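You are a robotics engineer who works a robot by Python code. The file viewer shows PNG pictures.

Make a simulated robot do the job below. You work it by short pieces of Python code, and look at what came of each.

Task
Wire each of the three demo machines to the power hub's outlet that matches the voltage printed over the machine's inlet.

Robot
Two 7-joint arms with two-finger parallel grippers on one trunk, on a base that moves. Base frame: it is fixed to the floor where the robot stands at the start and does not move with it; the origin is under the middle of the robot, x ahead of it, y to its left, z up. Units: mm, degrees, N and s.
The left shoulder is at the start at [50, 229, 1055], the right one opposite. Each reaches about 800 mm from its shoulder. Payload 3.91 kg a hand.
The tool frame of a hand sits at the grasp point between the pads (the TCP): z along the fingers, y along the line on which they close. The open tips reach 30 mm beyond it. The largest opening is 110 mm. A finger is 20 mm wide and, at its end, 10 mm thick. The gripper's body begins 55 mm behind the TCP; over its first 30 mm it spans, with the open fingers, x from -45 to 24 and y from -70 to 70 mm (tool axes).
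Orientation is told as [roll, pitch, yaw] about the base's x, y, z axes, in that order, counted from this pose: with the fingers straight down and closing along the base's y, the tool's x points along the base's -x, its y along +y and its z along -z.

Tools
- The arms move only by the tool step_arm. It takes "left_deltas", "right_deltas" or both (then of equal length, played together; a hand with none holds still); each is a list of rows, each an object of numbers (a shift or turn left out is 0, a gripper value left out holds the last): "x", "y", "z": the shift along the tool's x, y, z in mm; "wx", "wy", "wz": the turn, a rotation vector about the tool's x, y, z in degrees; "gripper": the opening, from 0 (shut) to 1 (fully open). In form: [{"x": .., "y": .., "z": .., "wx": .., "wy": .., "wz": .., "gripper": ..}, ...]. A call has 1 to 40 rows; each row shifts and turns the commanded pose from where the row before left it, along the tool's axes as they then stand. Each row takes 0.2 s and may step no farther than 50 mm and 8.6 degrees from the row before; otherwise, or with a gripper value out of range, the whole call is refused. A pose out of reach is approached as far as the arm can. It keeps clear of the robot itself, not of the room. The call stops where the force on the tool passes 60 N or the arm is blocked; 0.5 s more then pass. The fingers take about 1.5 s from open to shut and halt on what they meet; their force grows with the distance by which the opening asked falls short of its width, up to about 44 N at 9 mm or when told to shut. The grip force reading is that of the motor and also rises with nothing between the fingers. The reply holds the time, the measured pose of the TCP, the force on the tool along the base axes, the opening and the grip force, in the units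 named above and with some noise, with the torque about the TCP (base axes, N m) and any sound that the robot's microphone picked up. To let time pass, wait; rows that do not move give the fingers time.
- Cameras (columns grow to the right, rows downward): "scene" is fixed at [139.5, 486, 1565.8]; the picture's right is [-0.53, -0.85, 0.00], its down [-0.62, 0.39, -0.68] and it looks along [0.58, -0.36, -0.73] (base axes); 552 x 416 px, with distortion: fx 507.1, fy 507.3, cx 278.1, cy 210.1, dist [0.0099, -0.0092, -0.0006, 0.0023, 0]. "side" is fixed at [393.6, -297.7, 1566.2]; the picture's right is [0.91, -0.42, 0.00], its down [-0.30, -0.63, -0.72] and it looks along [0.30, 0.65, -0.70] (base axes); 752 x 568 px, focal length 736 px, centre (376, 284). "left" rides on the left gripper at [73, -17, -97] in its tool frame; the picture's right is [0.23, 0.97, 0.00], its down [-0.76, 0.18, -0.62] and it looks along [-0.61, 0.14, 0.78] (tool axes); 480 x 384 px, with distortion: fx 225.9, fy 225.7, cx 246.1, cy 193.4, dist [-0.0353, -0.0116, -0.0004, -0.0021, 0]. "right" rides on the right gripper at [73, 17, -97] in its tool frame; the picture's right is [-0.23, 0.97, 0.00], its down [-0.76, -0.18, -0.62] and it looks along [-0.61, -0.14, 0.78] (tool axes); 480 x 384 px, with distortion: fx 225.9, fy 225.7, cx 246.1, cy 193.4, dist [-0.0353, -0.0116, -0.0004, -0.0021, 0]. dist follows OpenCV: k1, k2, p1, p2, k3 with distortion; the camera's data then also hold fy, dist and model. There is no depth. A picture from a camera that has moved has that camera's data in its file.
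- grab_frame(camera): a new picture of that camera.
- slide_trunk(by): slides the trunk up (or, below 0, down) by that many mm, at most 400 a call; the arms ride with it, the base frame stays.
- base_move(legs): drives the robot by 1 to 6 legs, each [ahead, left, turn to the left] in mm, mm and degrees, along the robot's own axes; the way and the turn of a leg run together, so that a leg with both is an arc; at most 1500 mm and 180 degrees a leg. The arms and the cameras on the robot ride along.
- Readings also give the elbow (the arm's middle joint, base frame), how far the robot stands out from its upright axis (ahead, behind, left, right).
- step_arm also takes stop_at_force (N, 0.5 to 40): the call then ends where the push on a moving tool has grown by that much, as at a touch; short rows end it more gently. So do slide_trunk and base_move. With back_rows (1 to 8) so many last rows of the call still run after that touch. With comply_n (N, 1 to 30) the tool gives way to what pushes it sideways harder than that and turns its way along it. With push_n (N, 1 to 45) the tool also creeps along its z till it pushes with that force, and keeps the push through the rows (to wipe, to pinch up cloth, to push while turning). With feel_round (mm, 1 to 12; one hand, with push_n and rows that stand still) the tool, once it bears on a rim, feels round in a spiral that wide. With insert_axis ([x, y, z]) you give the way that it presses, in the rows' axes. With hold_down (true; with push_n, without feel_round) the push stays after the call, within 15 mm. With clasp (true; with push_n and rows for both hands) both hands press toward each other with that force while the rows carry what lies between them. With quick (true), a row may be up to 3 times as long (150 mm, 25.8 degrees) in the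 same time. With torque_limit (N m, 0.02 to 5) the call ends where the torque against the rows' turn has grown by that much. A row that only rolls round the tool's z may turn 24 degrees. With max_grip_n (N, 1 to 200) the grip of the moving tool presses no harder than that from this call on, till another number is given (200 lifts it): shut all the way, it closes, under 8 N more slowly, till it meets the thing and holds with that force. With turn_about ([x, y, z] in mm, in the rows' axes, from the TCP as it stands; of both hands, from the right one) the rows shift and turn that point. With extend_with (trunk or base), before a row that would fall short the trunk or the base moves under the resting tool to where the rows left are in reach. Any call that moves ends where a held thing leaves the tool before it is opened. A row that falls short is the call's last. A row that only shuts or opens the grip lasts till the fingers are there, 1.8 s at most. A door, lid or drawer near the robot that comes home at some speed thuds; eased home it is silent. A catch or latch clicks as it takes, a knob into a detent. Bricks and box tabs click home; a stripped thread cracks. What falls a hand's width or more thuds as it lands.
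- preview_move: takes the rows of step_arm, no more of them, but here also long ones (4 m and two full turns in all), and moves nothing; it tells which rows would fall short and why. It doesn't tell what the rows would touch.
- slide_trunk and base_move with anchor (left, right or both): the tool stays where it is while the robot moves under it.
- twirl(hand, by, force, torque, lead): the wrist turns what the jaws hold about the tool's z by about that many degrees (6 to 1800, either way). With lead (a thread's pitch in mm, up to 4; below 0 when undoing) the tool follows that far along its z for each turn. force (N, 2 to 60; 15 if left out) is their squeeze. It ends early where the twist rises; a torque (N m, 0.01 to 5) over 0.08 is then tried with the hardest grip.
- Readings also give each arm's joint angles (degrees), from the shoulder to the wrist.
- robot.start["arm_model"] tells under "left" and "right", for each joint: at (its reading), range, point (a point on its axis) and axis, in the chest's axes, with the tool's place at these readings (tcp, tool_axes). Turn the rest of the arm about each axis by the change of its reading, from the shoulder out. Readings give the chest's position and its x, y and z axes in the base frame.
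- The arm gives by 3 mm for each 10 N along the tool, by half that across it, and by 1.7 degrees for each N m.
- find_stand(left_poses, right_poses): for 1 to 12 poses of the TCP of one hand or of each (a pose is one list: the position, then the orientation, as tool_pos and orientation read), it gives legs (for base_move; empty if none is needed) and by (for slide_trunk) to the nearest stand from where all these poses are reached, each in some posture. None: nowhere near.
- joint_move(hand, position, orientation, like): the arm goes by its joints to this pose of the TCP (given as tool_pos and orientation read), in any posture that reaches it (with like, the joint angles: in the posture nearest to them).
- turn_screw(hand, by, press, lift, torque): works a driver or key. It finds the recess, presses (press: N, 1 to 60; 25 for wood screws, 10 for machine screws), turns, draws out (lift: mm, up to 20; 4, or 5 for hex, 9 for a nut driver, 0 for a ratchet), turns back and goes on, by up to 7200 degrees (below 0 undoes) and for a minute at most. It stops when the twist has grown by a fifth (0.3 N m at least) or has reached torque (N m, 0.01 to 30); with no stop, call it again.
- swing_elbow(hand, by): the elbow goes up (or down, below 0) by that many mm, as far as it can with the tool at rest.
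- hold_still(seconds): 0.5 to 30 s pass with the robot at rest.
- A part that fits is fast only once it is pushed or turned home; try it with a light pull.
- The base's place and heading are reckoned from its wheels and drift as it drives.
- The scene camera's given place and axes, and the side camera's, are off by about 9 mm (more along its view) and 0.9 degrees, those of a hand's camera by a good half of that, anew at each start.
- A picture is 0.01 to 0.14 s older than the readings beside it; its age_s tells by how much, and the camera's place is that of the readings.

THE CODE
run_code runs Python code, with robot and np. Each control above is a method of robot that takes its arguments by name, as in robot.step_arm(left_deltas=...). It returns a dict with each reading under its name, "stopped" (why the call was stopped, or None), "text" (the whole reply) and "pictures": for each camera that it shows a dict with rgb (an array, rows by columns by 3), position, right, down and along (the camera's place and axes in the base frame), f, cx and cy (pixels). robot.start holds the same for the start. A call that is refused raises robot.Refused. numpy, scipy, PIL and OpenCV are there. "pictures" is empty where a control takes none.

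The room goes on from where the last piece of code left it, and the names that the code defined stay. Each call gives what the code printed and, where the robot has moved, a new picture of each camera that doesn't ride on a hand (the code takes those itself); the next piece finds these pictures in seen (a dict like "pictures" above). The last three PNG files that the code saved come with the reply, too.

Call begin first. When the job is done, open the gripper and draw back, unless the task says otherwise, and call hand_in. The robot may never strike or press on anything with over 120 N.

Request:
begin()

```text
The code runs in /workdir/runs/start0.
t: 0.0
left_tool_pos: [307.4, 280.6, 1139.6]
left_orientation: [0.0, 0.0, 0.0]
left_wrist_force: [-0.5, 0.1, 0.0]
left_wrist_torque: [0.01, 0.01, 0.05]
left_gripper_width: 110.1
left_grip_force: 0.1
left_joint angles: [-5.1, 127.8, 41.2, 110.7, -41.7, 101.9, -137.9]
left_elbow: [82.2, 466.6, 1255.7]
right_tool_pos: [415.8, -23.2, 1131.3]
right_orientation: [0.0, 0.1, 0.0]
right_wrist_force: [0.1, 0.3, -0.2]
right_wrist_torque: [0.03, 0.0, 0.03]
right_gripper_width: 110.0
right_grip_force: 0.0
right_joint angles: [114.4, 12.4, -72.8, 78.7, -68.9, 115.2, -105.2]
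right_elbow: [327.3, -276.2, 1184.9]
trunk travel left (down, up): [-275.0, 228.0]
robot x, y, heading: [-2.8, 1.6, 0.1]
stands out: [461.0, 295.0, 540.0, 345.0]
chest position: [0.4, 0.3, 1055.3]
chest axes: [[1.0, 0.0, 0.0], [0.0, 1.0, 0.0], [0.0, 0.0, 1.0]]
at 0 s; pictures: scene, side
```

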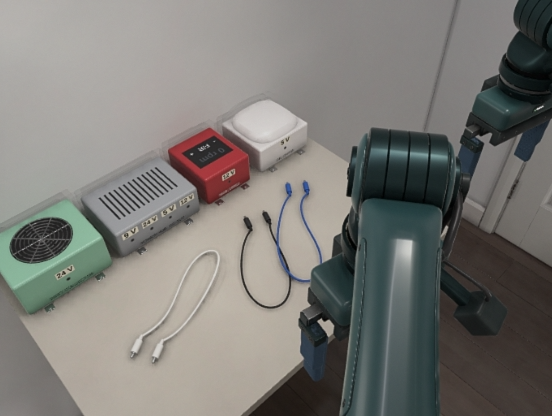

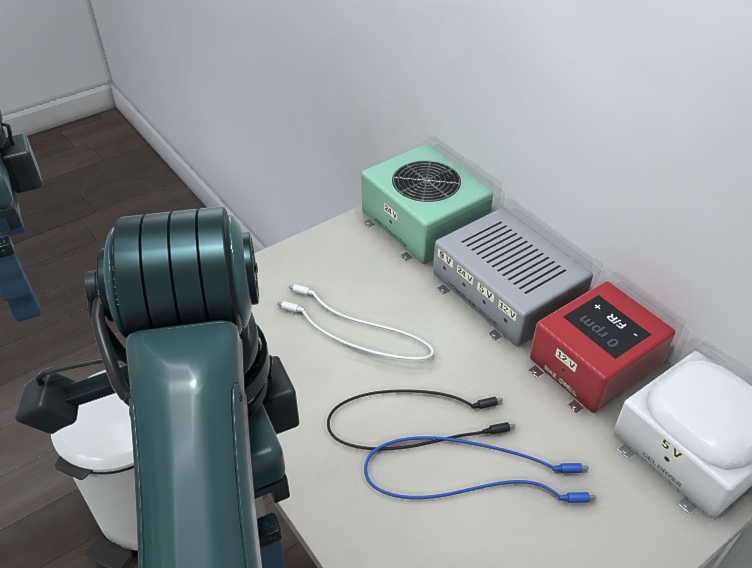

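```python
import numpy as np, cv2, json
from PIL import Image
print(robot.start.keys())
for k,v in robot.start.items():
    if k not in('pictures','text'): print(k,v)
for k,p in robot.start['pictures'].items():
    print(k,{a:b for a,b in p.items() if a!='rgb'})
def save(img,name,s=1,box=None):
    if box is not None:
        img=img[box[1]:box[3],box[0]:box[2]]
    im=Image.fromarray(np.ascontiguousarray(img))
    if s!=1: im=im.resize((int(im.width*s),int(im.height*s)),Image.BICUBIC)
    im.save(name)
save(robot.start['pictures']['side']['rgb'],'side.png',3,(330,120,752,540))
l=robot.grab_frame(camera='left'); r=robot.grab_frame(camera='right')
print(l.keys(), l['text'])
save(np.hstack([l['pictures']['left']['rgb'],r['pictures']['right']['rgb']]),'hands.png',1.5)
save(robot.start['pictures']['scene']['rgb'],'scene.png',3,(0,80,380,400))
```

```text
dict_keys(['stopped', 'text', 't', 'left_tool_pos', 'left_orientation', 'left_wrist_force', 'left_wrist_torque', 'left_gripper_width', 'left_grip_force', 'left_joint angles', 'left_elbow', 'right_tool_pos', 'right_orientation', 'right_wrist_force', 'right_wrist_torque', 'right_gripper_width', 'right_grip_force', 'right_joint angles', 'right_elbow', 'trunk travel left (down, up)', 'robot x, y, heading', 'stands out', 'chest position', 'chest axes', 'pictures', 'arm_model'])
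stopped None
t 0.0
left_tool_pos [307.4, 280.6, 1139.6]
left_orientation [0.0, 0.0, 0.0]
left_wrist_force [-0.5, 0.1, 0.0]
left_wrist_torque [0.01, 0.01, 0.05]
left_gripper_width 110.1
left_grip_force 0.1
left_joint angles [-5.1, 127.8, 41.2, 110.7, -41.7, 101.9, -137.9]
left_elbow [82.2, 466.6, 1255.7]
right_tool_pos [415.8, -23.2, 1131.3]
right_orientation [0.0, 0.1, 0.0]
right_wrist_force [0.1, 0.3, -0.2]
right_wrist_torque [0.03, 0.0, 0.03]
right_gripper_width 110.0
right_grip_force 0.0
right_joint angles [114.4, 12.4, -72.8, 78.7, -68.9, 115.2, -105.2]
right_elbow [327.3, -276.2, 1184.9]
trunk travel left (down, up) [-275.0, 228.0]
robot x, y, heading [-2.8, 1.6, 0.1]
stands out [461.0, 295.0, 540.0, 345.0]
chest position [0.4, 0.3, 1055.3]
chest axes [[1.0, 0.0, 0.0], [0.0, 1.0, 0.0], [0.0, 0.0, 1.0]]
arm_model {'left': {'at': [-5.13, 127.8, 41.17, 110.67, -41.7, 101.9, -137.9], 'range': [[-66.0, 170.0], [-23.0, 147.0], [-147.0, 147.0], [2.0, 144.0], [-164.0, 164.0], [-115.0, 115.0], [-172.0, 172.0]], 'point': [[50.0, 164.6, 0.0], [50.0, 229.0, 0.0], [55.1, 302.5, 56.8], [82.9, 465.9, 198.3], [159.2, 414.8, 232.7], [307.2, 280.9, 274.8], [307.2, 280.9, 219.8]], 'axis': [[0.0, -1.0, 0.0], [0.996, 0.0, -0.0893], [-0.0548, -0.7901, -0.6105], [0.6025, 0.4614, -0.6512], [-0.7257, 0.6564, -0.2063], [0.6709, 0.7416, -0.0005], [0.0002, 0.0004, 1.0]], 'slides': [False, False, False, False, False, False, False], 'tcp': [307.2, 280.8, 84.8], 'tool_axes': [[-1.0, 0.0006, 0.0002], [0.0006, 1.0, -0.0004], [-0.0002, -0.0004, -1.0]]}, 'right': {'at': [114.4, 12.44, -72.82, 78.74, -68.85, 115.16, -105.24], 'range': [[-66.0, 170.0], [-23.0, 147.0], [-147.0, 147.0], [2.0, 144.0], [-164.0, 164.0], [-115.0, 115.0], [-172.0, 172.0]], 'point': [[50.0, -164.6, 0.0], [50.0, -229.0, 0.0], [132.7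, -249.0, 37.5], [327.0, -277.1, 132.1], [367.0, -201.2, 179.5], [415.6, -23.1, 266.4], [415.6, -23.1, 211.4]], 'axis': [[0.0, -1.0, 0.0], [0.413, 0.0, -0.9107], [0.8893, -0.2154, 0.4033], [-0.4525, -0.2884, 0.8438], [0.2379, 0.8729, 0.4259], [-0.9648, 0.2629, 0.0], [0.0002, 0.0008, -1.0]], 'slides': [False, False, False, False, False, False, False], 'tcp': [415.6, -23.0, 76.4], 'tool_axes': [[-1.0, 0.0002, -0.0002], [0.0002, 1.0, 0.0008], [0.0002, 0.0008, -1.0]]}}
scene {'position': array([ 139.5,  486. , 1565.8]), 'right': array([-0.5305, -0.8477,  0.    ]), 'down': array([-0.6184,  0.387 , -0.684 ]), 'along': array([ 0.5798, -0.3629, -0.7295]), 'f': 507.1, 'cx': 278.1, 'cy': 210.1, 'fy': 507.3, 'dist': array([ 0.0099, -0.0092, -0.0006,  0.0023,  0.    ]), 'model': 'radial', 'age_s': 0.045}
right {'position': array([ 342.6,   -5.3, 1228.4]), 'right': array([0.2287, 0.9735, 0.0014]), 'down': array([ 0.7608, -0.1797,  0.6236]), 'along': array([ 0.6074, -0.1415, -0.7817]), 'f': 225.9, 'cx': 246.1, 'cy': 193.4, 'fy': 225.7, 'dist': array([-0.0353, -0.0116, -0.0004, -0.0021,  0.    ]), 'model': 'radial', 'age_s': 0.027}
left {'position': array([ 235.5,  264.6, 1237.6]), 'right': array([-2.252e-01,  9.743e-01,  2.000e-04]), 'down': array([0.7617, 0.1759, 0.6236]), 'along': array([ 0.6075,  0.1406, -0.7817]), 'f': 225.9, 'cx': 246.1, 'cy': 193.4, 'fy': 225.7, 'dist': array([-0.0353, -0.0116, -0.0004, -0.0021,  0.    ]), 'model': 'radial', 'age_s': 0.026}
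side {'position': array([ 393.6, -297.7, 1566.2]), 'right': array([ 0.9063, -0.4226,  0.    ]), 'down': array([-0.2951, -0.6327, -0.716 ]), 'along': array([ 0.3026,  0.6489, -0.6981]), 'f': 736.5, 'cx': 376.0, 'cy': 284.0, 'age_s': 0.081}
dict_keys(['stopped', 'text', 'taken', 'pictures']) taken
at 0 s; pictures: side.png, hands.png, scene.png
```

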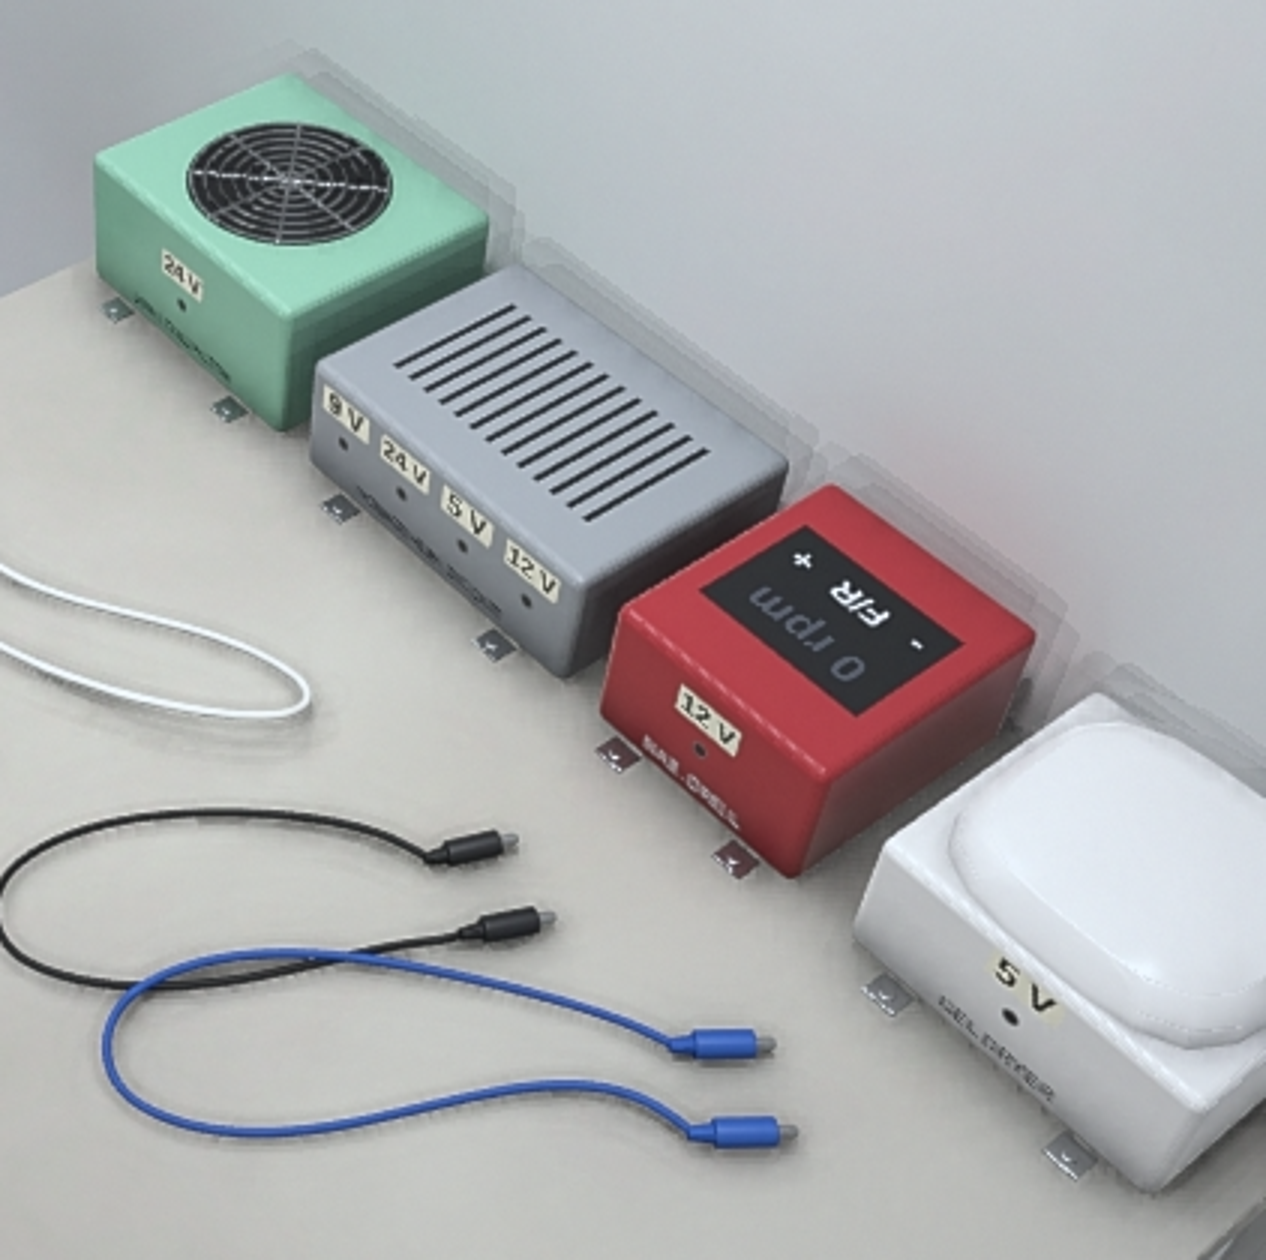

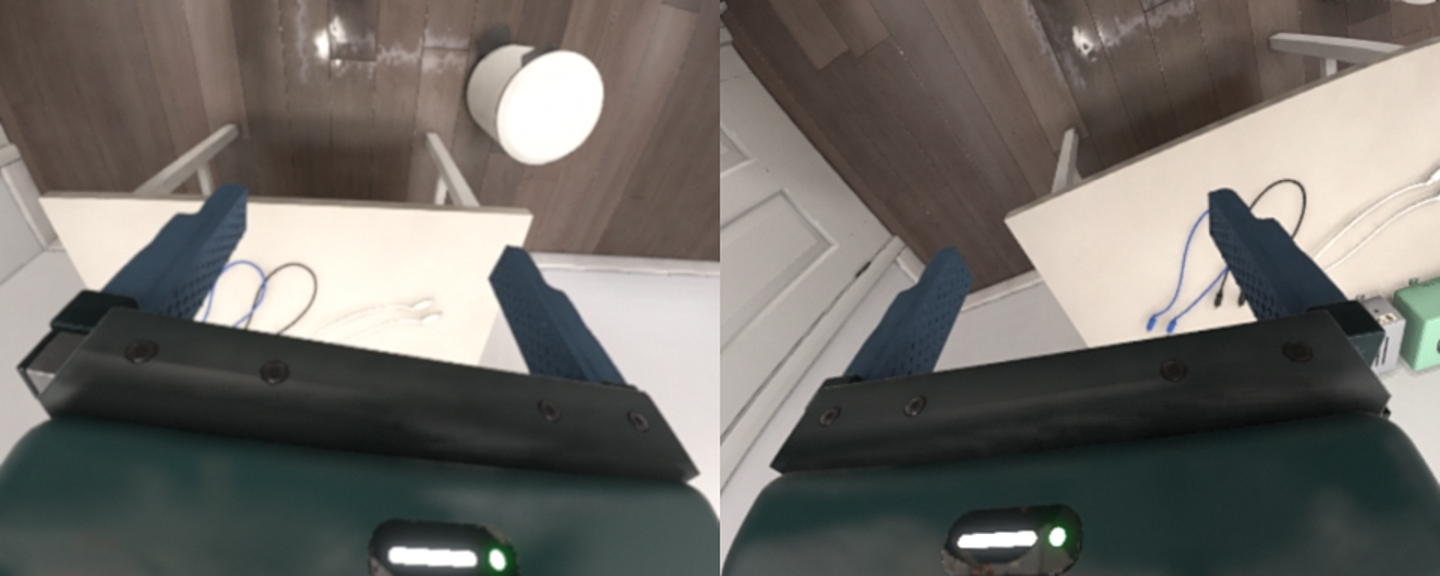

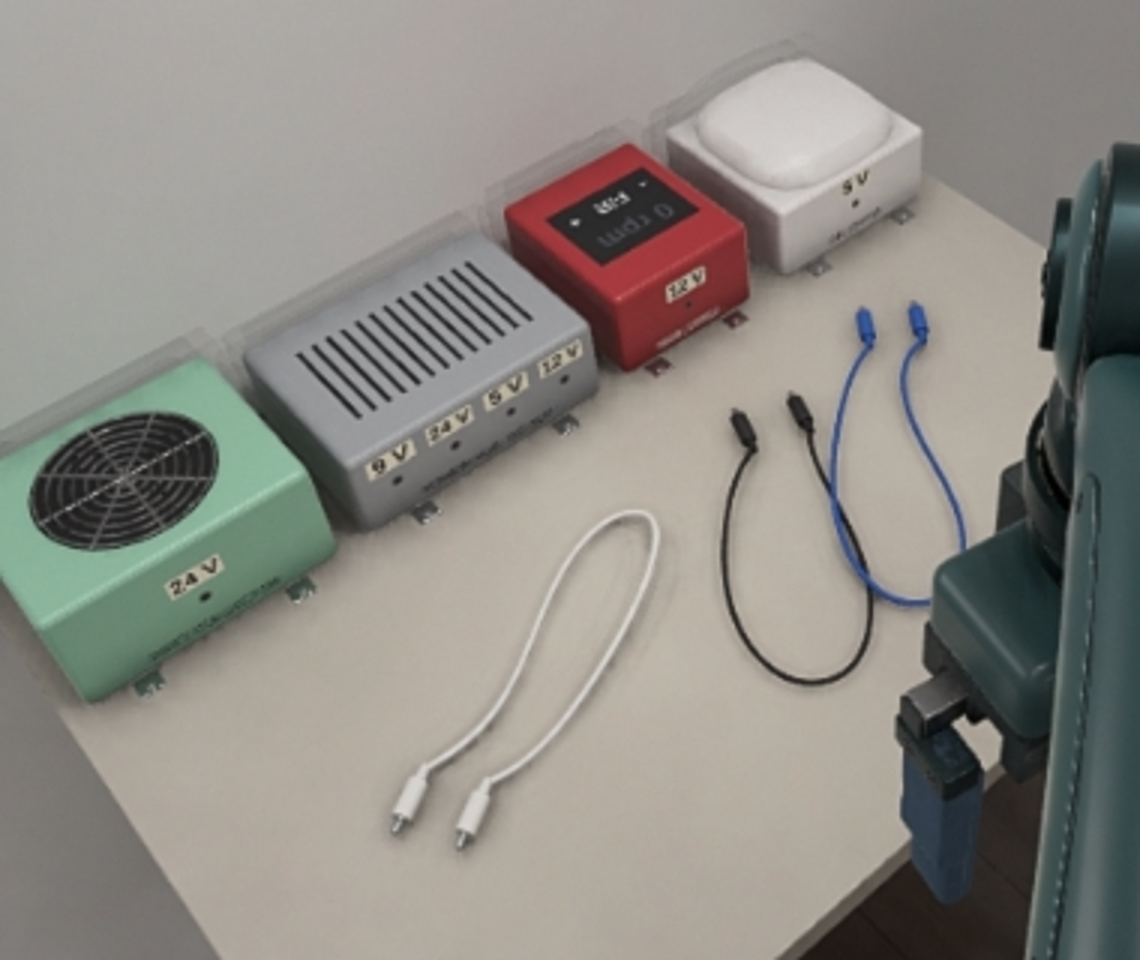

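```python
from scipy.spatial.transform import Rotation as Rot
def camK(p):
    K=np.array([[p['f'],0,p['cx']],[0,p.get('fy',p['f']),p['cy']],[0,0,1.]])
    d=np.array(p.get('dist',np.zeros(5)),float)
    return K,d
def camR(p): return np.array([p['right'],p['down'],p['along']],float).T
def ray(p,uv):
    K,d=camK(p)
    n=cv2.undistortPointsIter(np.array([[uv]],float),K,d,None,None,(cv2.TERM_CRITERIA_COUNT|cv2.TERM_CRITERIA_EPS,50,1e-9))[0,0]
    v=camR(p)@np.array([n[0],n[1],1.]); return np.array(p['position'],float),v/np.linalg.norm(v)
def proj(p,X):
    K,d=camK(p); X=np.atleast_2d(np.array(X,float))
    Xc=(X-np.array(p['position']))@camR(p)
    return cv2.projectPoints(Xc,np.zeros(3),np.zeros(3),K,d)[0][:,0,:].squeeze()
def tri(obs):
    A=np.zeros((3,3));b=np.zeros(3);rs=[ray(p,uv) for p,uv in obs]
    for o,v in rs:
        M=np.eye(3)-np.outer(v,v);A+=M;b+=M@o
    X=np.linalg.solve(A,b)
    return X,[float(np.linalg.norm(np.cross(X-o,v))) for o,v in rs]
def onz(p,uv,z):
    o,v=ray(p,uv);return o+v*(z-o[2])/v[2]
np.set_printoptions(precision=1,suppress=True,linewidth=160)
S0=robot.start['pictures']['side'];C0=robot.start['pictures']['scene']
sd=lambda u,v:(330+(u+.5)/3-.5,120+(v+.5)/3-.5); sc=lambda u,v:((u+.5)/3-.5,80+(v+.5)/3-.5)
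pts={'g24':((182,304),(205,597)),'h9':((343,443),(397,480)),'h24':((402,493),(455,444)),'h5':((462,546),(511,411)),'h12':((526,601),(564,379)),
'r12':((699,749),(689,304)),'w5':((1010,1017),(855,203)),
'blkA':((470,848),(743,430)),'blkB':((510,923),(800,413)),'bluA':((724,1044),(866,326)),'bluB':((745,1132),(917,320)),
'tabg1':((118,310),(149,684)),'tabg2':((228,408),(301,591)),'tabh1':((339,507),(426,511)),'tabh2':((493,644),(565,425)),'tabr1':((617,753),(658,365)),'tabr2':((735,859),(735,318)),'tabw1':((886,993),(819,267)),'tabw2':((1069,1155),(902,215)),
'gtopR':((288,320),(311,470)),'htopR':((580,588),(591,325)),'rtopR':((830,775),(745,224)),'rtopL':((622,610),(615,300)),'wtopL':((888,838),(783,214))}
P0={}
for k,(a,b) in pts.items():
    X,e=tri([(S0,sd(*a)),(C0,sc(*b))]);P0[k]=X;print(k,X,np.array(e))
for k,a,b in [('whA',(301,290),sc(410,797)),('whB',(289,306),sc(474,811))]:
    X,e=tri([(S0,a),(C0,b)]);P0[k]=X;print(k,X,np.array(e))
```

```text
g24 [800.9 524.6 810.4] [2.5 2.5]
h9 [826.6 392.3 810.3] [2.3 2.3]
h24 [835.5 348.6 810.5] [2.2 2.2]
h5 [843.4 305.1 810.3] [2.3 2.3]
h12 [852.1 261.9 809.8] [2.3 2.3]
r12 [872.3 153.8 810.6] [2.8 2.8]
w5 [905.   -9.1 809.2] [2.6 2.6]
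blkA [769.3 168.9 780.2] [2.1 2.1]
blkB [763.  127.3 780.5] [3.2 3.2]
bluA [811.1  40.9 780.3] [2.7 2.7]
bluB [795.9   5.3 780. ] [2.1 2.1]
tabg1 [785.5 573.6 775.1] [2.3 2.3]
tabg2 [803.6 473.2 776. ] [2.8 2.8]
tabh1 [820.8 381.6 777.3] [2.3 2.3]
tabh2 [843.6 270.1 775.4] [2.4 2.4]
tabr1 [859.4 188.4 776.8] [2.1 2.1]
tabr2 [872.8 116.9 776.5] [2.2 2.2]
tabw1 [888.4  34.1 776.4] [2.7 2.7]
tabw2 [906.5 -55.  775.5] [2.7 2.7]
gtopR [818.4 439.8 857.8] [1.8 1.8]
htopR [858.4 234.2 842.3] [2.5 2.5]
rtopR [888.1  96.6 848.9] [3.1 3.1]
rtopL [865.  211.5 848. ] [1.6 1.6]
wtopL [892.1  63.5 842.1] [4.6 4.6]
whA [624.6 467.  781.9] [0.7 0.7]
whB [595.6 439.9 785.1] [0.8 0.8]
at 0 s; pictures: none, as the robot has not moved
```

```python
L0=l['pictures']['left'];R0=r['pictures']['right']
zt=774
print('table corners L',[onz(L0,(u/1.5,v/1.5),zt) for u,v in [(41,198),(531,213),(480,360)]])
print('table corners R',[onz(R0,((u-720)/1.5,v/1.5),zt) for u,v in [(1005,219),(1438,45),(1085,345)]])
print('side edge',[onz(S0,uv,zt) for uv in [(272,500),(320,566),(258,251),(358,208)]])
print('scene edge',[onz(C0,uv,zt) for uv in [(248,415),(302,364),(83,415),(20,318),(310,140),(349,163)]])
print('legs L',[onz(L0,(u/1.5,v/1.5),0) for u,v in [(236,128),(432,135)]])
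print('legs R',[onz(R0,((u-720)/1.5,v/1.5),0) for u,v in [(1072,130),(1274,42)]])
print('bin',tri([(L0,(549/1.5,107/1.5)),(S0,(108,432))]))
def plen(p,uvs,z):
    X=np.array([onz(p,uv,z) for uv in uvs]);return np.linalg.norm(np.diff(X,axis=0),axis=1).sum(),X
blue=[(557,468),(530,458),(500,450),(470,441),(440,438),(410,438),(385,445),(370,457),(365,472),(372,487),(390,495),(420,498),(455,494),(490,485),(520,481),(545,486),(560,497)]
black=[(472,406),(450,397),(410,391),(375,393),(345,402),(330,416),(331,432),(345,444),(375,449),(410,446),(445,438),(483,431)]
white=[(313,294),(335,312),(365,322),(400,331),(425,343),(433,353),(425,359),(395,357),(360,349),(330,335),(310,320),(301,310)]
for n,c in [('blue',blue),('black',black),('white',white)]:
    L,X=plen(S0,c,777);print(n,L);print(X[:,:2].T)
print([onz(C0,sc(*uv),780) for uv in [(425,767),(394,833),(488,781),(460,848)]])
def pose(x,y,z,yaw=11,pitch=0): return [x,y,z,0,pitch,yaw]
for hand in('left','right'):
  for ps in ([pose(780,520,834),pose(815,345,834),pose(600,440,804)],[pose(830,258,834),pose(885,-13,834),pose(769,169,804)]):
    res=robot.find_stand(**{hand+'_poses':ps});print(hand,res['text'])
```

```text
table corners L [array([ 534.3, -169.8,  774. ]), array([397.2, 551.2, 774. ]), array([727.4, 619.1, 774. ])]
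table corners R [array([ 536.8, -177.4,  774. ]), array([429. , 402.3, 774. ]), array([ 828.8, -127.2,  774. ])]
side edge [array([470.4, 158.6, 774. ]), array([491.9,  59.8, 774. ]), array([596.5, 588.4, 774. ]), array([788.2, 621.8, 774. ])]
scene edge [array([424.4, 363.1, 774. ]), array([450. , 244.9, 774. ]), array([560.1, 580.7, 774. ]), array([789.6, 623.3, 774. ]), array([927.3, -99.5, 774. ]), array([ 808.9, -128.7,  774. ])]
legs L [array([ 609.2, -114.4,    0. ]), array([481.6, 544.8,   0. ])]
legs R [array([ 608.1, -124.9,    0. ]), array([494.4, 534.9,   0. ])]
bin (array([274. , 744. , 280.7]), [15.196676091022809, 15.196676091022985])
blue 522.7477005336505
[[800.  778.  750.5 723.3 691.2 656.8 623.7 599.4 585.1 584.3 599.2 629.6 669.7 713.6 749.2 772.7 780.4]
 [ 50.5  76.4 101.9 129.1 149.  165.  169.  161.2 144.6 122.5 103.9  85.4  72.4  65.2  54.5  36.2  16.5]]
black 432.51583404047597
[[752.9 733.9 690.3 646.5 604.5 578.  569.7 578.8 609.9 651.4 696.9 745.8]
 [174.8 199.8 231.1 247.9 251.2 238.9 215.6 191.6 169.  154.5 146.3 135.1]]
white 443.62320002454453
[[640.1 655.7 687.6 726.  748.  749.5 734.3 698.1 659.9 631.7 616.4 611.7]
 [456.5 407.8 370.7 333.4 297.9 276.7 271.8 292.6 326.6 368.8 408.3 432.8]]
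[array([638.3, 452.5, 780. ]), array([608.8, 482.4, 780. ]), array([610.8, 425.3, 780. ]), array([581. , 454.7, 780. ])]
left legs: [[300.0, 75.0, 0.0]]
by: 0.0
left legs: [[300.0, -225.0, 0.0], [0.0, 0.0, -15.0]]
by: 0.0
right legs: [[225.0, 225.0, 0.0], [0.0, 0.0, 60.0]]
by: 0.0
right legs: [[300.0, 225.0, 0.0], [0.0, 0.0, 15.0]]
by: 0.0
at 0 s; pictures: scene, side
```

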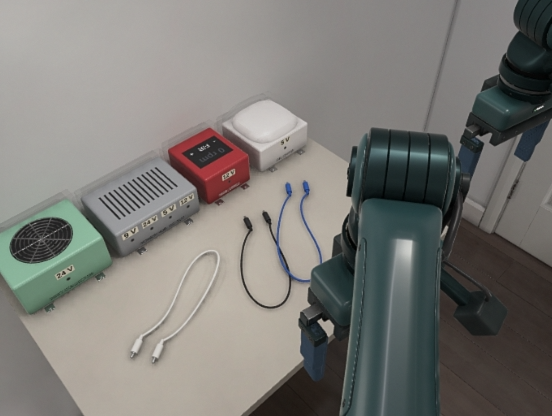

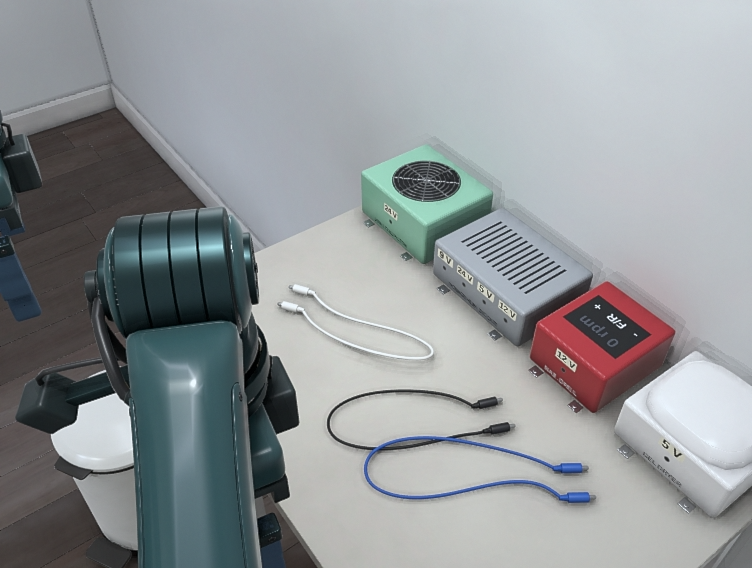

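```python
ST={}
def upd(res):
    for k,v in res.items():
        if k not in('pictures','text'): ST[k]=v
    return res
RB=np.diag([-1.,1,-1])
def o2R(o): return Rot.from_euler('xyz',o,degrees=True).as_matrix()@RB
def R2o(R): return Rot.from_matrix(R@RB).as_euler('xyz',degrees=True)
def cur(h): return np.array(ST[h+'_tool_pos'],float),o2R(ST[h+'_orientation'])
def rows_between(p0,R0,p1,R1,step=25,astep=6,nmin=1):
    rv=Rot.from_matrix(R0.T@R1).as_rotvec()
    n=max(nmin,int(np.ceil(np.linalg.norm(p1-p0)/step)),int(np.ceil(np.degrees(np.linalg.norm(rv))/astep)))
    rows=[];R=R0.copy();dR=Rot.from_rotvec(rv/n).as_matrix();w=np.degrees(rv/n)
    for i in range(n):
        d=R.T@((p1-p0)/n)
        rows.append(dict(x=float(d[0]),y=float(d[1]),z=float(d[2]),wx=float(w[0]),wy=float(w[1]),wz=float(w[2])))
        R=R@dR
    return rows
def brief(h,res=None):
    print(h,'t',ST['t'],'pos',ST[h+'_tool_pos'],'ori',ST[h+'_orientation'],'F',ST[h+'_wrist_force'],'T',ST[h+'_wrist_torque'],'w',ST[h+'_gripper_width'],'gf',ST[h+'_grip_force'],'stop',ST['stopped'])
res=upd(robot.base_move(legs=[[0,0,11],[150,110,0]]))
print(res['text'])
```

```text
t: 2.6
left_tool_pos: [379.5, 469.7, 1140.0]
left_orientation: [-0.1, 0.1, 10.3]
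left_wrist_force: [-0.1, -0.7, 0.5]
left_wrist_torque: [-0.01, 0.02, -0.01]
left_gripper_width: 110.1
left_grip_force: 0.1
left_joint angles: [-5.1, 127.8, 41.2, 110.7, -41.7, 101.9, -137.9]
left_elbow: [124.5, 610.8, 1254.5]
right_tool_pos: [539.9, 191.1, 1132.1]
right_orientation: [0.0, 0.0, 10.4]
right_wrist_force: [-0.4, 0.4, 0.7]
right_wrist_torque: [0.0, 0.01, 0.0]
right_gripper_width: 110.0
right_grip_force: 0.0
right_joint angles: [114.4, 12.4, -72.8, 78.7, -68.9, 115.2, -105.2]
right_elbow: [496.3, -76.9, 1185.8]
trunk travel left (down, up): [-275.0, 228.0]
robot x, y, heading: [129.3, 139.9, 10.4]
stands out: [461.0, 295.0, 541.0, 345.0]
chest position: [126.8, 138.1, 1054.7]
chest axes: [[0.9837, 0.18, -0.0004], [-0.18, 0.9837, -0.0003], [0.0003, 0.0004, 1.0]]
at 3 s; pictures: scene, side
```

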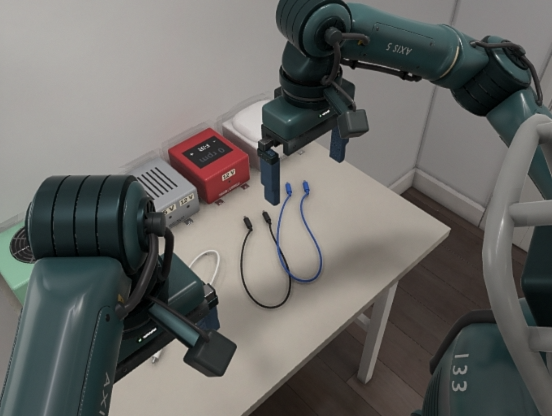

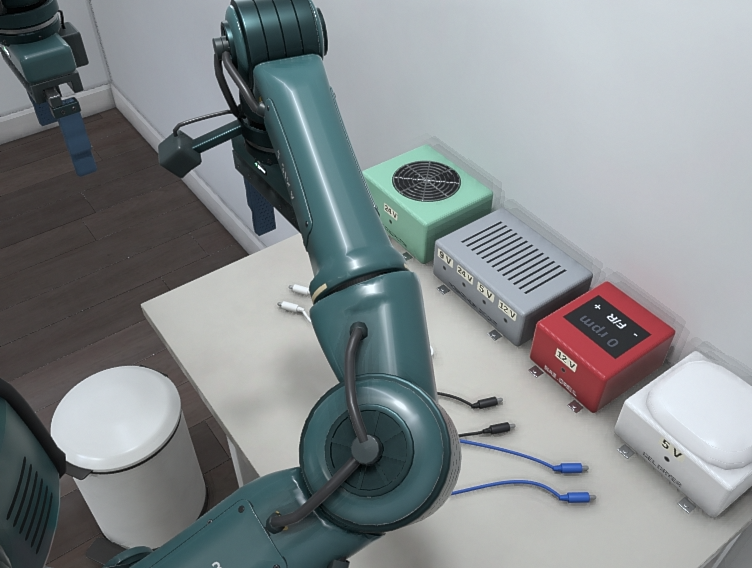

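```python
def step(h,rows,**kw):
    res=upd(robot.step_arm(**{h+'_deltas':rows},**kw))
    return res
def pic(c): return robot.grab_frame(camera=c)['pictures'][c]
res=step('left',[dict(wz=-20)]*10)
brief('left');print(ST['left_joint angles'],ST['left_elbow'])
p=pic('left');save(p['rgb'],'a.png',2.5);Lb=p
```

```text
left t 5.0 pos [379.4, 469.7, 1140.1] ori [0.2, 0.1, -149.5] F [-0.3, -0.9, 0.1] T [0.01, 0.01, 0.0] w 110.1 gf 0.0 stop None
[4.1, 136.8, 26.4, 110.8, -35.6, 94.7, 53.4] [100.1, 574.5, 1287.8]
at 5 s; pictures: scene, side, a.png
```

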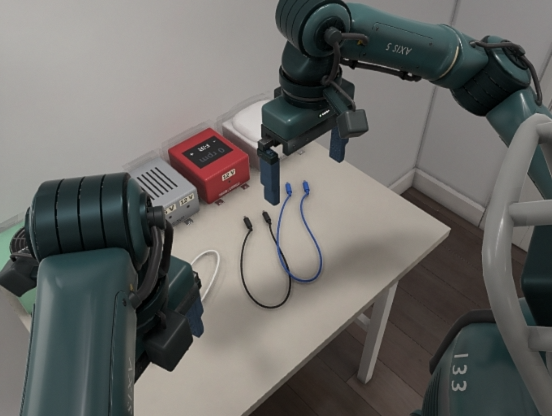

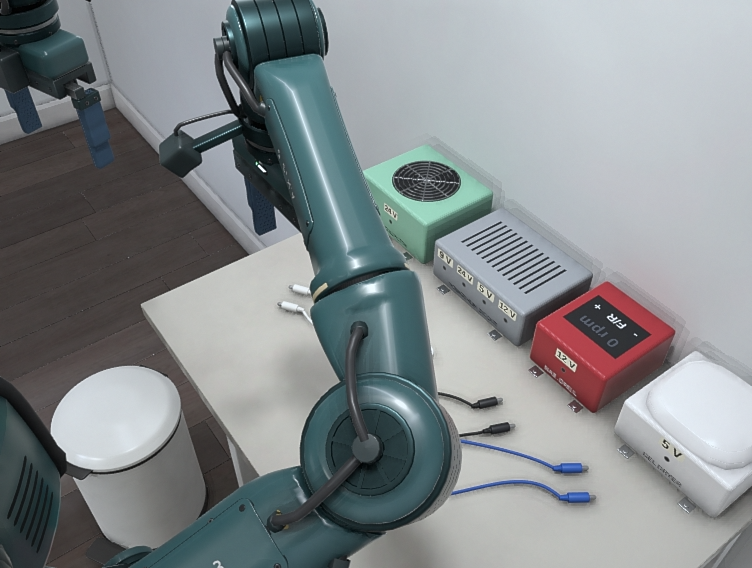

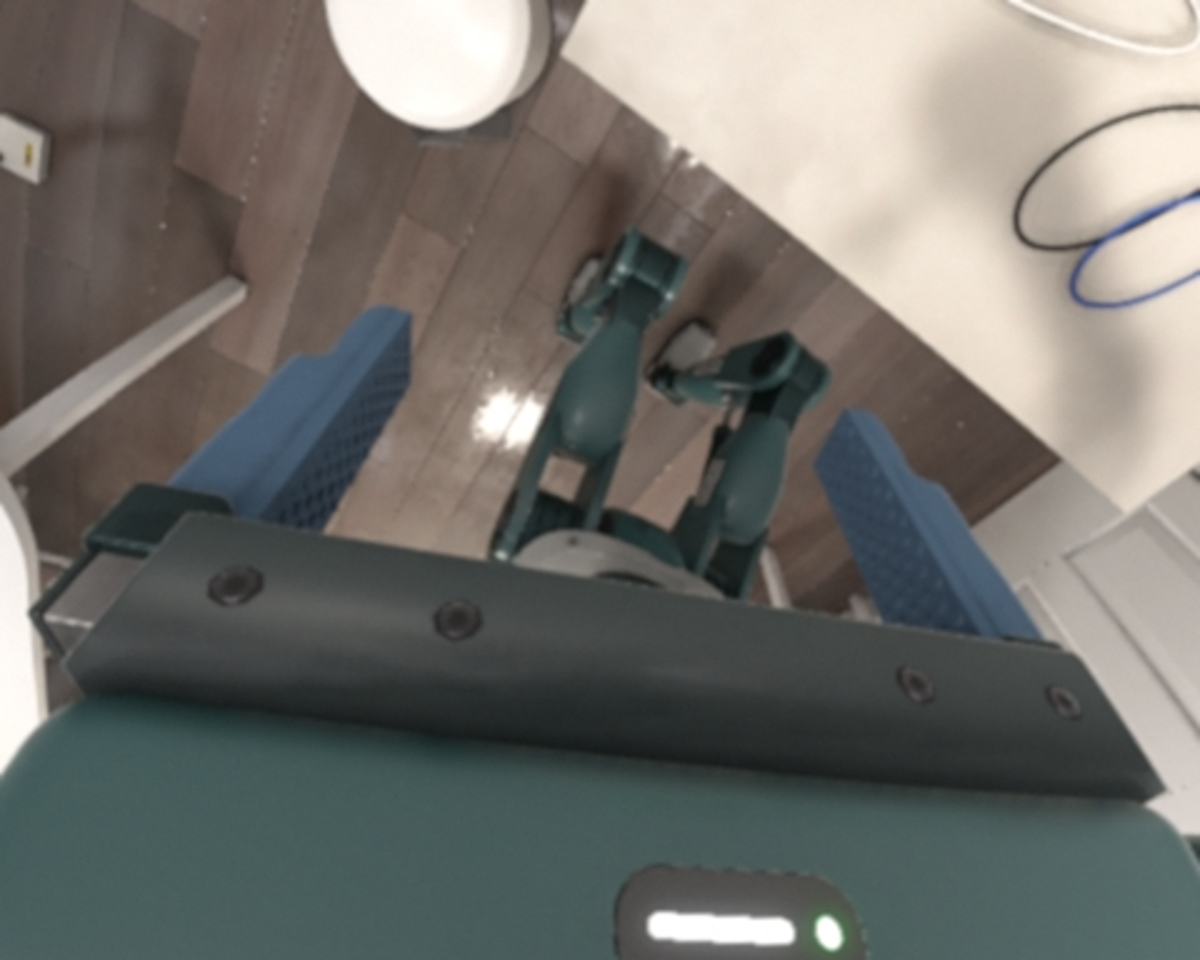

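```python
def rel(X):
    x,y,h=ST['robot x, y, heading'];h=np.radians(h)
    d=np.array(X[:2])-[x,y];return np.array([d@[np.cos(h),np.sin(h)],d@[-np.sin(h),np.cos(h)],X[2]])
for n,uv,zs in [('waist',(640,540),(650,700,774,850)),('knee',(660,245),(300,400,500)),('knee2',(810,350),(300,400,500)),('edge',(850,290),(774,))]:
    print(n,[rel(onz(Lb,(uv[0]/2.5,uv[1]/2.5),z)) for z in zs])
print('chest front', rel(onz(seen['side'],(66,470),1100)), rel(onz(seen['side'],(66,470),1000)))
res=step('left',[dict(wz=20)]*10);brief('left')
```

```text
waist [array([-88.2, -25.1, 650. ]), array([-49.3,   4.2, 700. ]), array([  8.2,  47.5, 774. ]), array([ 67.3,  92.1, 850. ])]
knee [array([193.8, 114.1, 300. ]), array([212.4, 136. , 400. ]), array([231. , 157.8, 500. ])]
knee2 [array([ 195.2, -218. ,  300. ]), array([ 213.7, -160.7,  400. ]), array([ 232.2, -103.4,  500. ])]
edge [array([340.5,  64.4, 774. ])]
chest front [ 164.3 -115.9 1100. ] [ 160.8  -38.1 1000. ]
left t 7.6 pos [379.2, 467.8, 1139.0] ori [-0.1, -0.1, 10.4] F [-0.1, 0.2, 0.6] T [0.04, -0.04, -0.04] w 110.1 gf 0.0 stop None
at 8 s; pictures: scene, side
```

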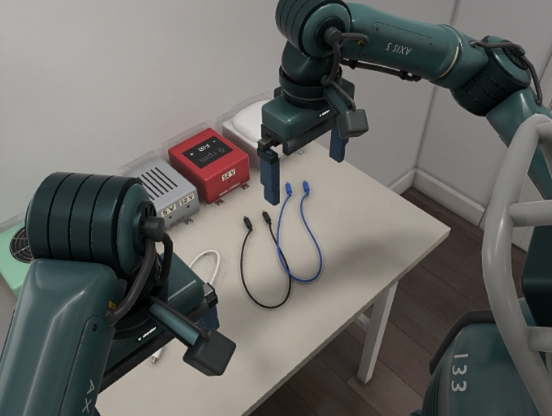

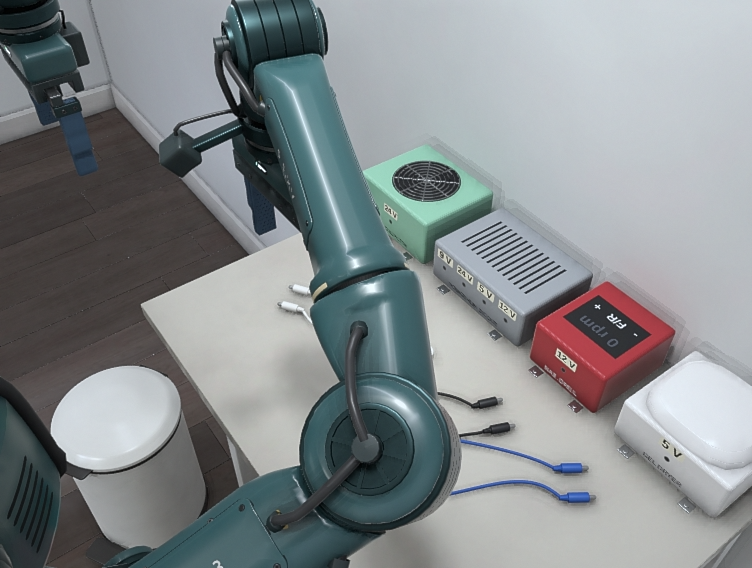

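```python
res=upd(robot.base_move(legs=[[140,10,0]]))
print(res['text'])
U=np.array([np.cos(np.radians(11.04)),np.sin(np.radians(11.04)),0]);V=np.array([-U[1],U[0],0]);Z=np.array([0,0,1.])
def prev(h,p,o,p0=None,R0=None):
    if p0 is None: p0,R0=cur(h)
    rows=rows_between(p0,R0,np.array(p,float),o2R(o),step=40,astep=8)
    return robot.preview_move(**{h+'_deltas':rows})['text']
for h,ks in(('left',['g24','h24','h5','h12']),('right',['w5','r12','h12','h5'])):
    for k in ks:
        print(h,k,prev(h,P0[k]-U*15+Z*24,[0,-10,11]))
```

```text
t: 9.2
left_tool_pos: [514.2, 504.1, 1139.7]
left_orientation: [0.0, 0.0, 10.6]
left_wrist_force: [0.5, 0.1, -0.6]
left_wrist_torque: [0.0, 0.02, 0.0]
left_gripper_width: 110.1
left_grip_force: 0.1
left_joint angles: [-17.2, 122.1, 57.6, 110.6, -46.0, 108.2, -130.8]
left_elbow: [287.0, 668.2, 1225.3]
right_tool_pos: [675.1, 224.1, 1131.0]
right_orientation: [0.0, 0.0, 10.4]
right_wrist_force: [0.2, -1.2, 0.2]
right_wrist_torque: [0.0, 0.01, 0.02]
right_gripper_width: 110.0
right_grip_force: 0.1
right_joint angles: [114.4, 12.4, -72.8, 78.7, -68.9, 115.2, -105.2]
right_elbow: [630.4, -40.0, 1187.0]
trunk travel left (down, up): [-275.0, 228.0]
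robot x, y, heading: [262.7, 172.8, 10.2]
stands out: [461.0, 295.0, 554.0, 345.0]
chest position: [262.2, 172.2, 1055.6]
chest axes: [[0.9837, 0.1796, -0.0004], [-0.1796, 0.9837, 0.0], [0.0003, 0.0001, 1.0]]
left g24 left hand would fall short: row 11 (row 11: joint 1, 2 at its end (1 is at the shoulder); short by 10.0 mm and 0.0 degrees; another posture of the arm reaches the last pose; with extend_with the robot looks for a place from which the rows are in reach)
left h24 left hand would fall short: row 9, 10, 11, 12 (row 9: joint 1, 2 at its end (1 is at the shoulder); short by 35.0 mm and 1.0 degrees; another posture of the arm reaches the last pose; with extend_with the robot looks for a place from which the rows are in reach)
left h5 left hand would fall short: row 8, 9, 10, 11, 12, 13 (row 8: joint 1, 2 at its end (1 is at the shoulder); short by 4.0 mm and 0.0 degrees; another posture of the arm reaches the last pose; with extend_with the robot looks for a place from which the rows are in reach)
left h12 left hand would fall short: row 8, 9, 10, 11, 12, 13 (row 8: joint 1, 2 at its end (1 is at the shoulder); short by 35.0 mm and 1.0 degrees; another posture of the arm reaches the last pose; with extend_with the robot looks for a place from which the rows are in reach)
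right w5 every row is in reach
right r12 every row is in reach
right h12 every row is in reach
right h5 every row is in reach
at 9 s; pictures: scene, side
```

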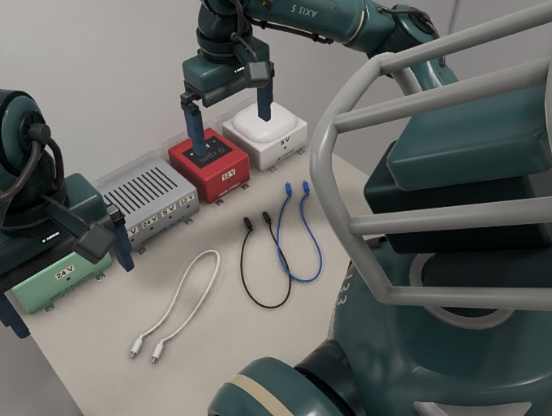

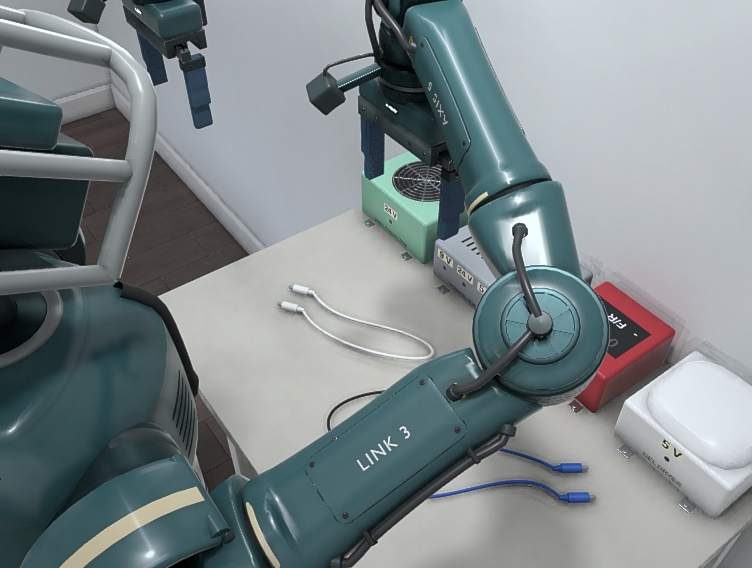

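```python
def goto(h,p,o,step_mm=25,astep=6,g=None,fix=0,**kw):
    p=np.array(p,float);R=o2R(o) if np.ndim(o)==1 else o
    for it in range(1+fix):
        p0,R0=cur(h)
        if it>0 and np.linalg.norm(p-p0)<0.5: break
        rows=rows_between(p0,R0,p,R,step_mm,astep)
        if g is not None:
            for r_ in rows: r_['gripper']=g
        while rows:
            res=step(h,rows[:40],**kw);rows=rows[40:]
            if res['stopped']: print('STOPPED',res['stopped']);return res
    return res
VIEWS={'left':[],'right':[]}
def view(h):
    res=upd(robot.hold_still(seconds=0.5))
    p=pic(h);p=dict(p);p['tcp'],p['Rt']=cur(h);p['w']=ST[h+'_gripper_width'];VIEWS[h].append(p);return p
goto('right',P0['r12']-U*110+Z*110,[0,-20,11]);brief('right');print(ST['right_joint angles'],ST['right_elbow'])
p=view('right');save(p['rgb'],'a.png',2.5)
print({k:v for k,v in p.items() if k!='rgb'})
```

```text
right t 11.7 pos [763.0, 133.3, 920.6] ori [-0.1, -20.0, 11.0] F [-0.9, -0.1, -0.9] T [0.02, 0.01, -0.01] w 110.0 gf 0.0 stop None
[102.7, 38.1, -97.1, 109.2, -99.3, 81.0, -108.4] [632.3, -170.4, 1109.3]
{'position': array([660.7, 129.7, 985.9]), 'right': array([0. , 1. , 0.1]), 'down': array([ 0.5, -0.1,  0.8]), 'along': array([ 0.8,  0. , -0.5]), 'f': 225.9, 'cx': 246.1, 'cy': 193.4, 'fy': 225.7, 'dist': array([-0., -0., -0., -0.,  0.]), 'model': 'radial', 'age_s': 0.039, 'tcp': array([763.1, 133.3, 920.4]), 'Rt': array([[-0.9, -0.2,  0.3],
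       [-0.2,  1. ,  0.1],
       [-0.3, -0. , -0.9]]), 'w': 110.0}
at 12 s; pictures: scene, side, a.png
```

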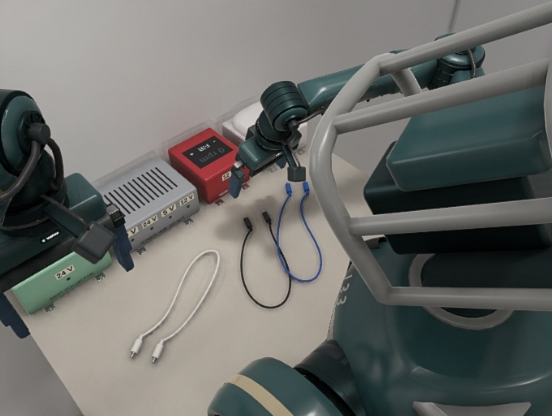

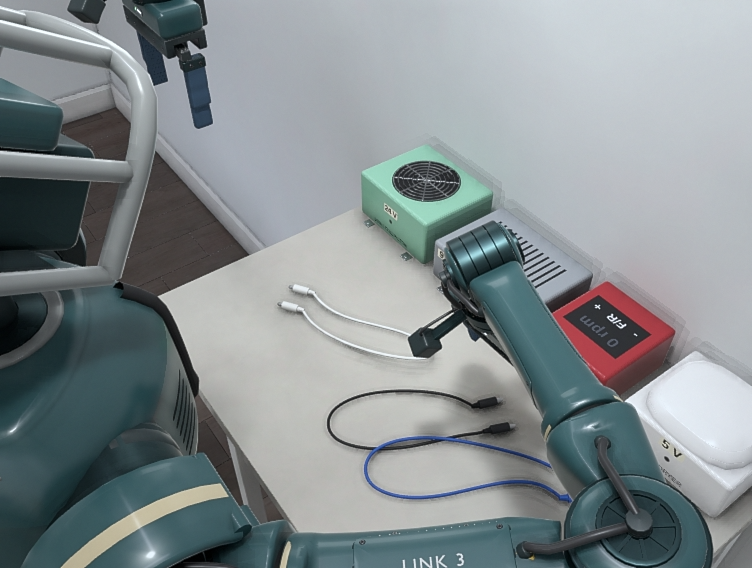

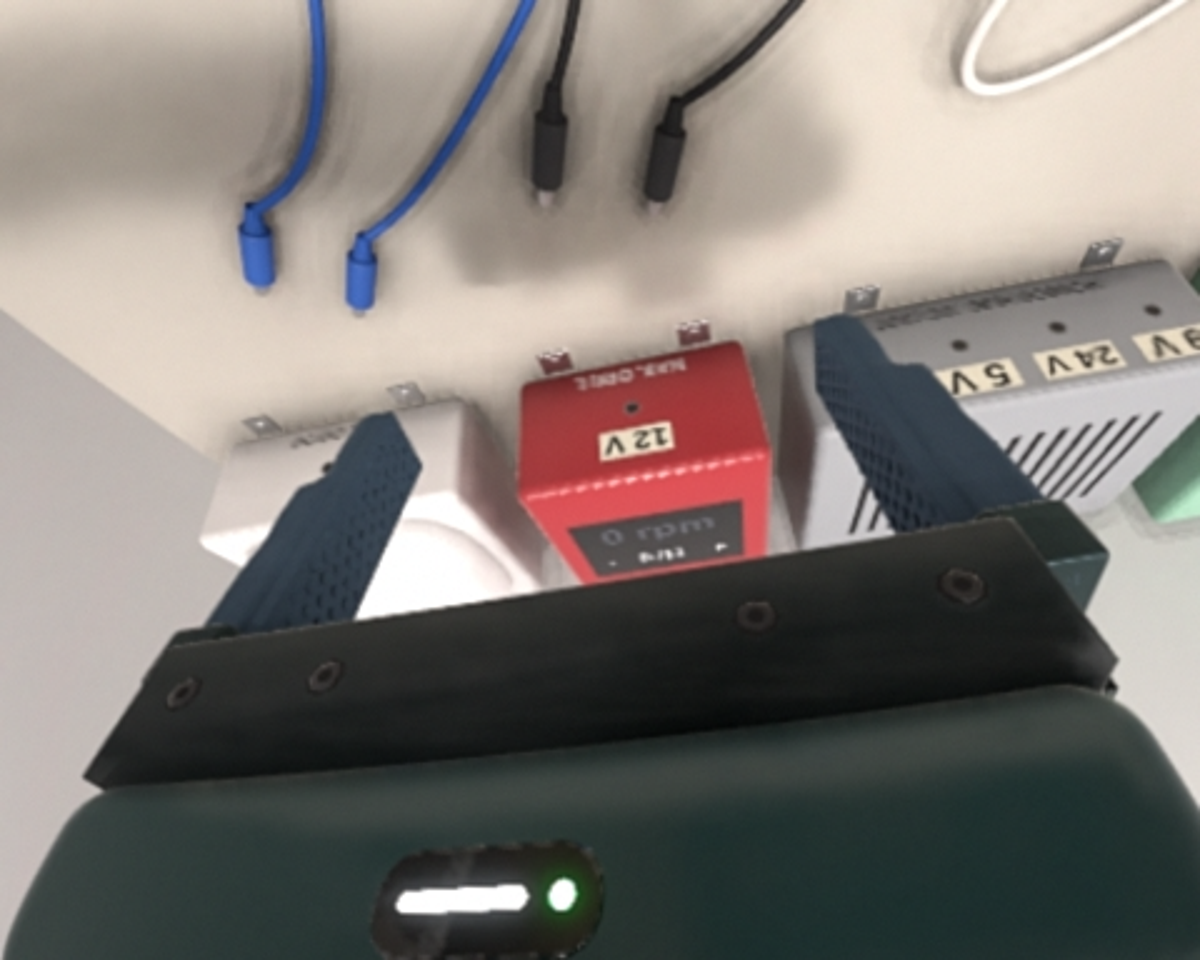

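```python
plan=[('r12',-80,0,60,[0,-10,11]),('r12',-70,20,55,[0,-32,11]),('r12',-100,-40,70,[0,-20,45]),('w5',-75,0,55,[0,-12,11]),('w5',-90,50,65,[0,-25,-20]),
      ('r12',-100,50,70,[0,-20,-22]),('h12',-70,10,55,[0,-12,11]),('h5',-70,10,55,[0,-32,11]),('h12',-100,-30,70,[0,-20,45]),('h12',-110,0,110,[15,-10,11]),('r12',-110,0,110,[-15,-10,11])]
ims=[]
for k,du,dv,dz,o in plan:
    tgt=P0[k]+U*du+V*dv+Z*dz
    t=prev('right',tgt,o)
    if 'every row' not in t: print(k,t);continue
    res=goto('right',tgt,o)
    if res['stopped']: break
    p=view('right');brief('right');ims.append(p['rgb'][:260])
def sheet(ims,nc=3):
    ims=list(ims)
    while len(ims)%nc: ims.append(np.zeros_like(ims[0]))
    return np.vstack([np.hstack(ims[i:i+nc]) for i in range(0,len(ims),nc)])
save(sheet(ims),'a.png',1)
```

```text
right t 13.7 pos [792.9, 138.6, 871.1] ori [0.4, -10.2, 11.3] F [-0.1, -0.4, -0.1] T [-0.03, 0.01, 0.0] w 110.0 gf 0.1 stop None
right t 15.4 pos [801.1, 159.5, 864.5] ori [-0.1, -31.8, 10.9] F [0.0, 0.9, 0.3] T [0.0, 0.0, 0.01] w 110.0 gf 0.1 stop None
right t 17.7 pos [781.3, 96.4, 881.9] ori [-0.1, -20.2, 45.1] F [0.3, 0.1, 1.1] T [-0.01, -0.02, 0.01] w 110.0 gf 0.0 stop None
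right t 19.7 pos [834.1, -23.9, 862.6] ori [-0.2, -12.0, 11.0] F [0.3, 0.4, -0.6] T [-0.02, -0.05, 0.01] w 110.0 gf 0.1 stop None
right t 22.0 pos [806.6, 23.4, 875.6] ori [0.0, -24.8, -19.9] F [0.0, -0.2, -0.4] T [0.01, 0.0, 0.0] w 110.0 gf 0.0 stop None
right t 24.4 pos [762.2, 185.0, 881.6] ori [0.3, -20.1, -22.3] F [-0.4, 0.7, 0.8] T [-0.01, -0.01, 0.0] w 110.0 gf 0.0 stop None
right t 26.6 pos [782.6, 256.0, 864.0] ori [0.2, -11.7, 11.0] F [-0.2, -0.6, -0.1] T [0.01, 0.02, 0.02] w 110.0 gf 0.1 stop None
right t 28.3 pos [773.7, 302.1, 866.4] ori [-0.2, -31.9, 10.9] F [-0.1, -1.8, 0.5] T [0.0, 0.03, -0.01] w 110.0 gf 0.1 stop None
right t 30.6 pos [760.6, 212.6, 878.6] ori [-0.4, -20.3, 45.2] F [0.1, -0.3, -0.6] T [0.01, -0.01, 0.02] w 110.0 gf 0.0 stop None
right t 32.6 pos [744.2, 242.3, 921.7] ori [15.2, -9.7, 11.1] F [-0.1, 0.5, -0.3] T [-0.01, -0.01, -0.02] w 110.0 gf 0.1 stop None
right t 34.8 pos [763.4, 131.3, 918.2] ori [-15.1, -10.1, 10.9] F [-0.2, -0.7, -0.5] T [0.0, -0.02, 0.03] w 110.0 gf 0.0 stop None
at 35 s; pictures: scene, side, a.png
```

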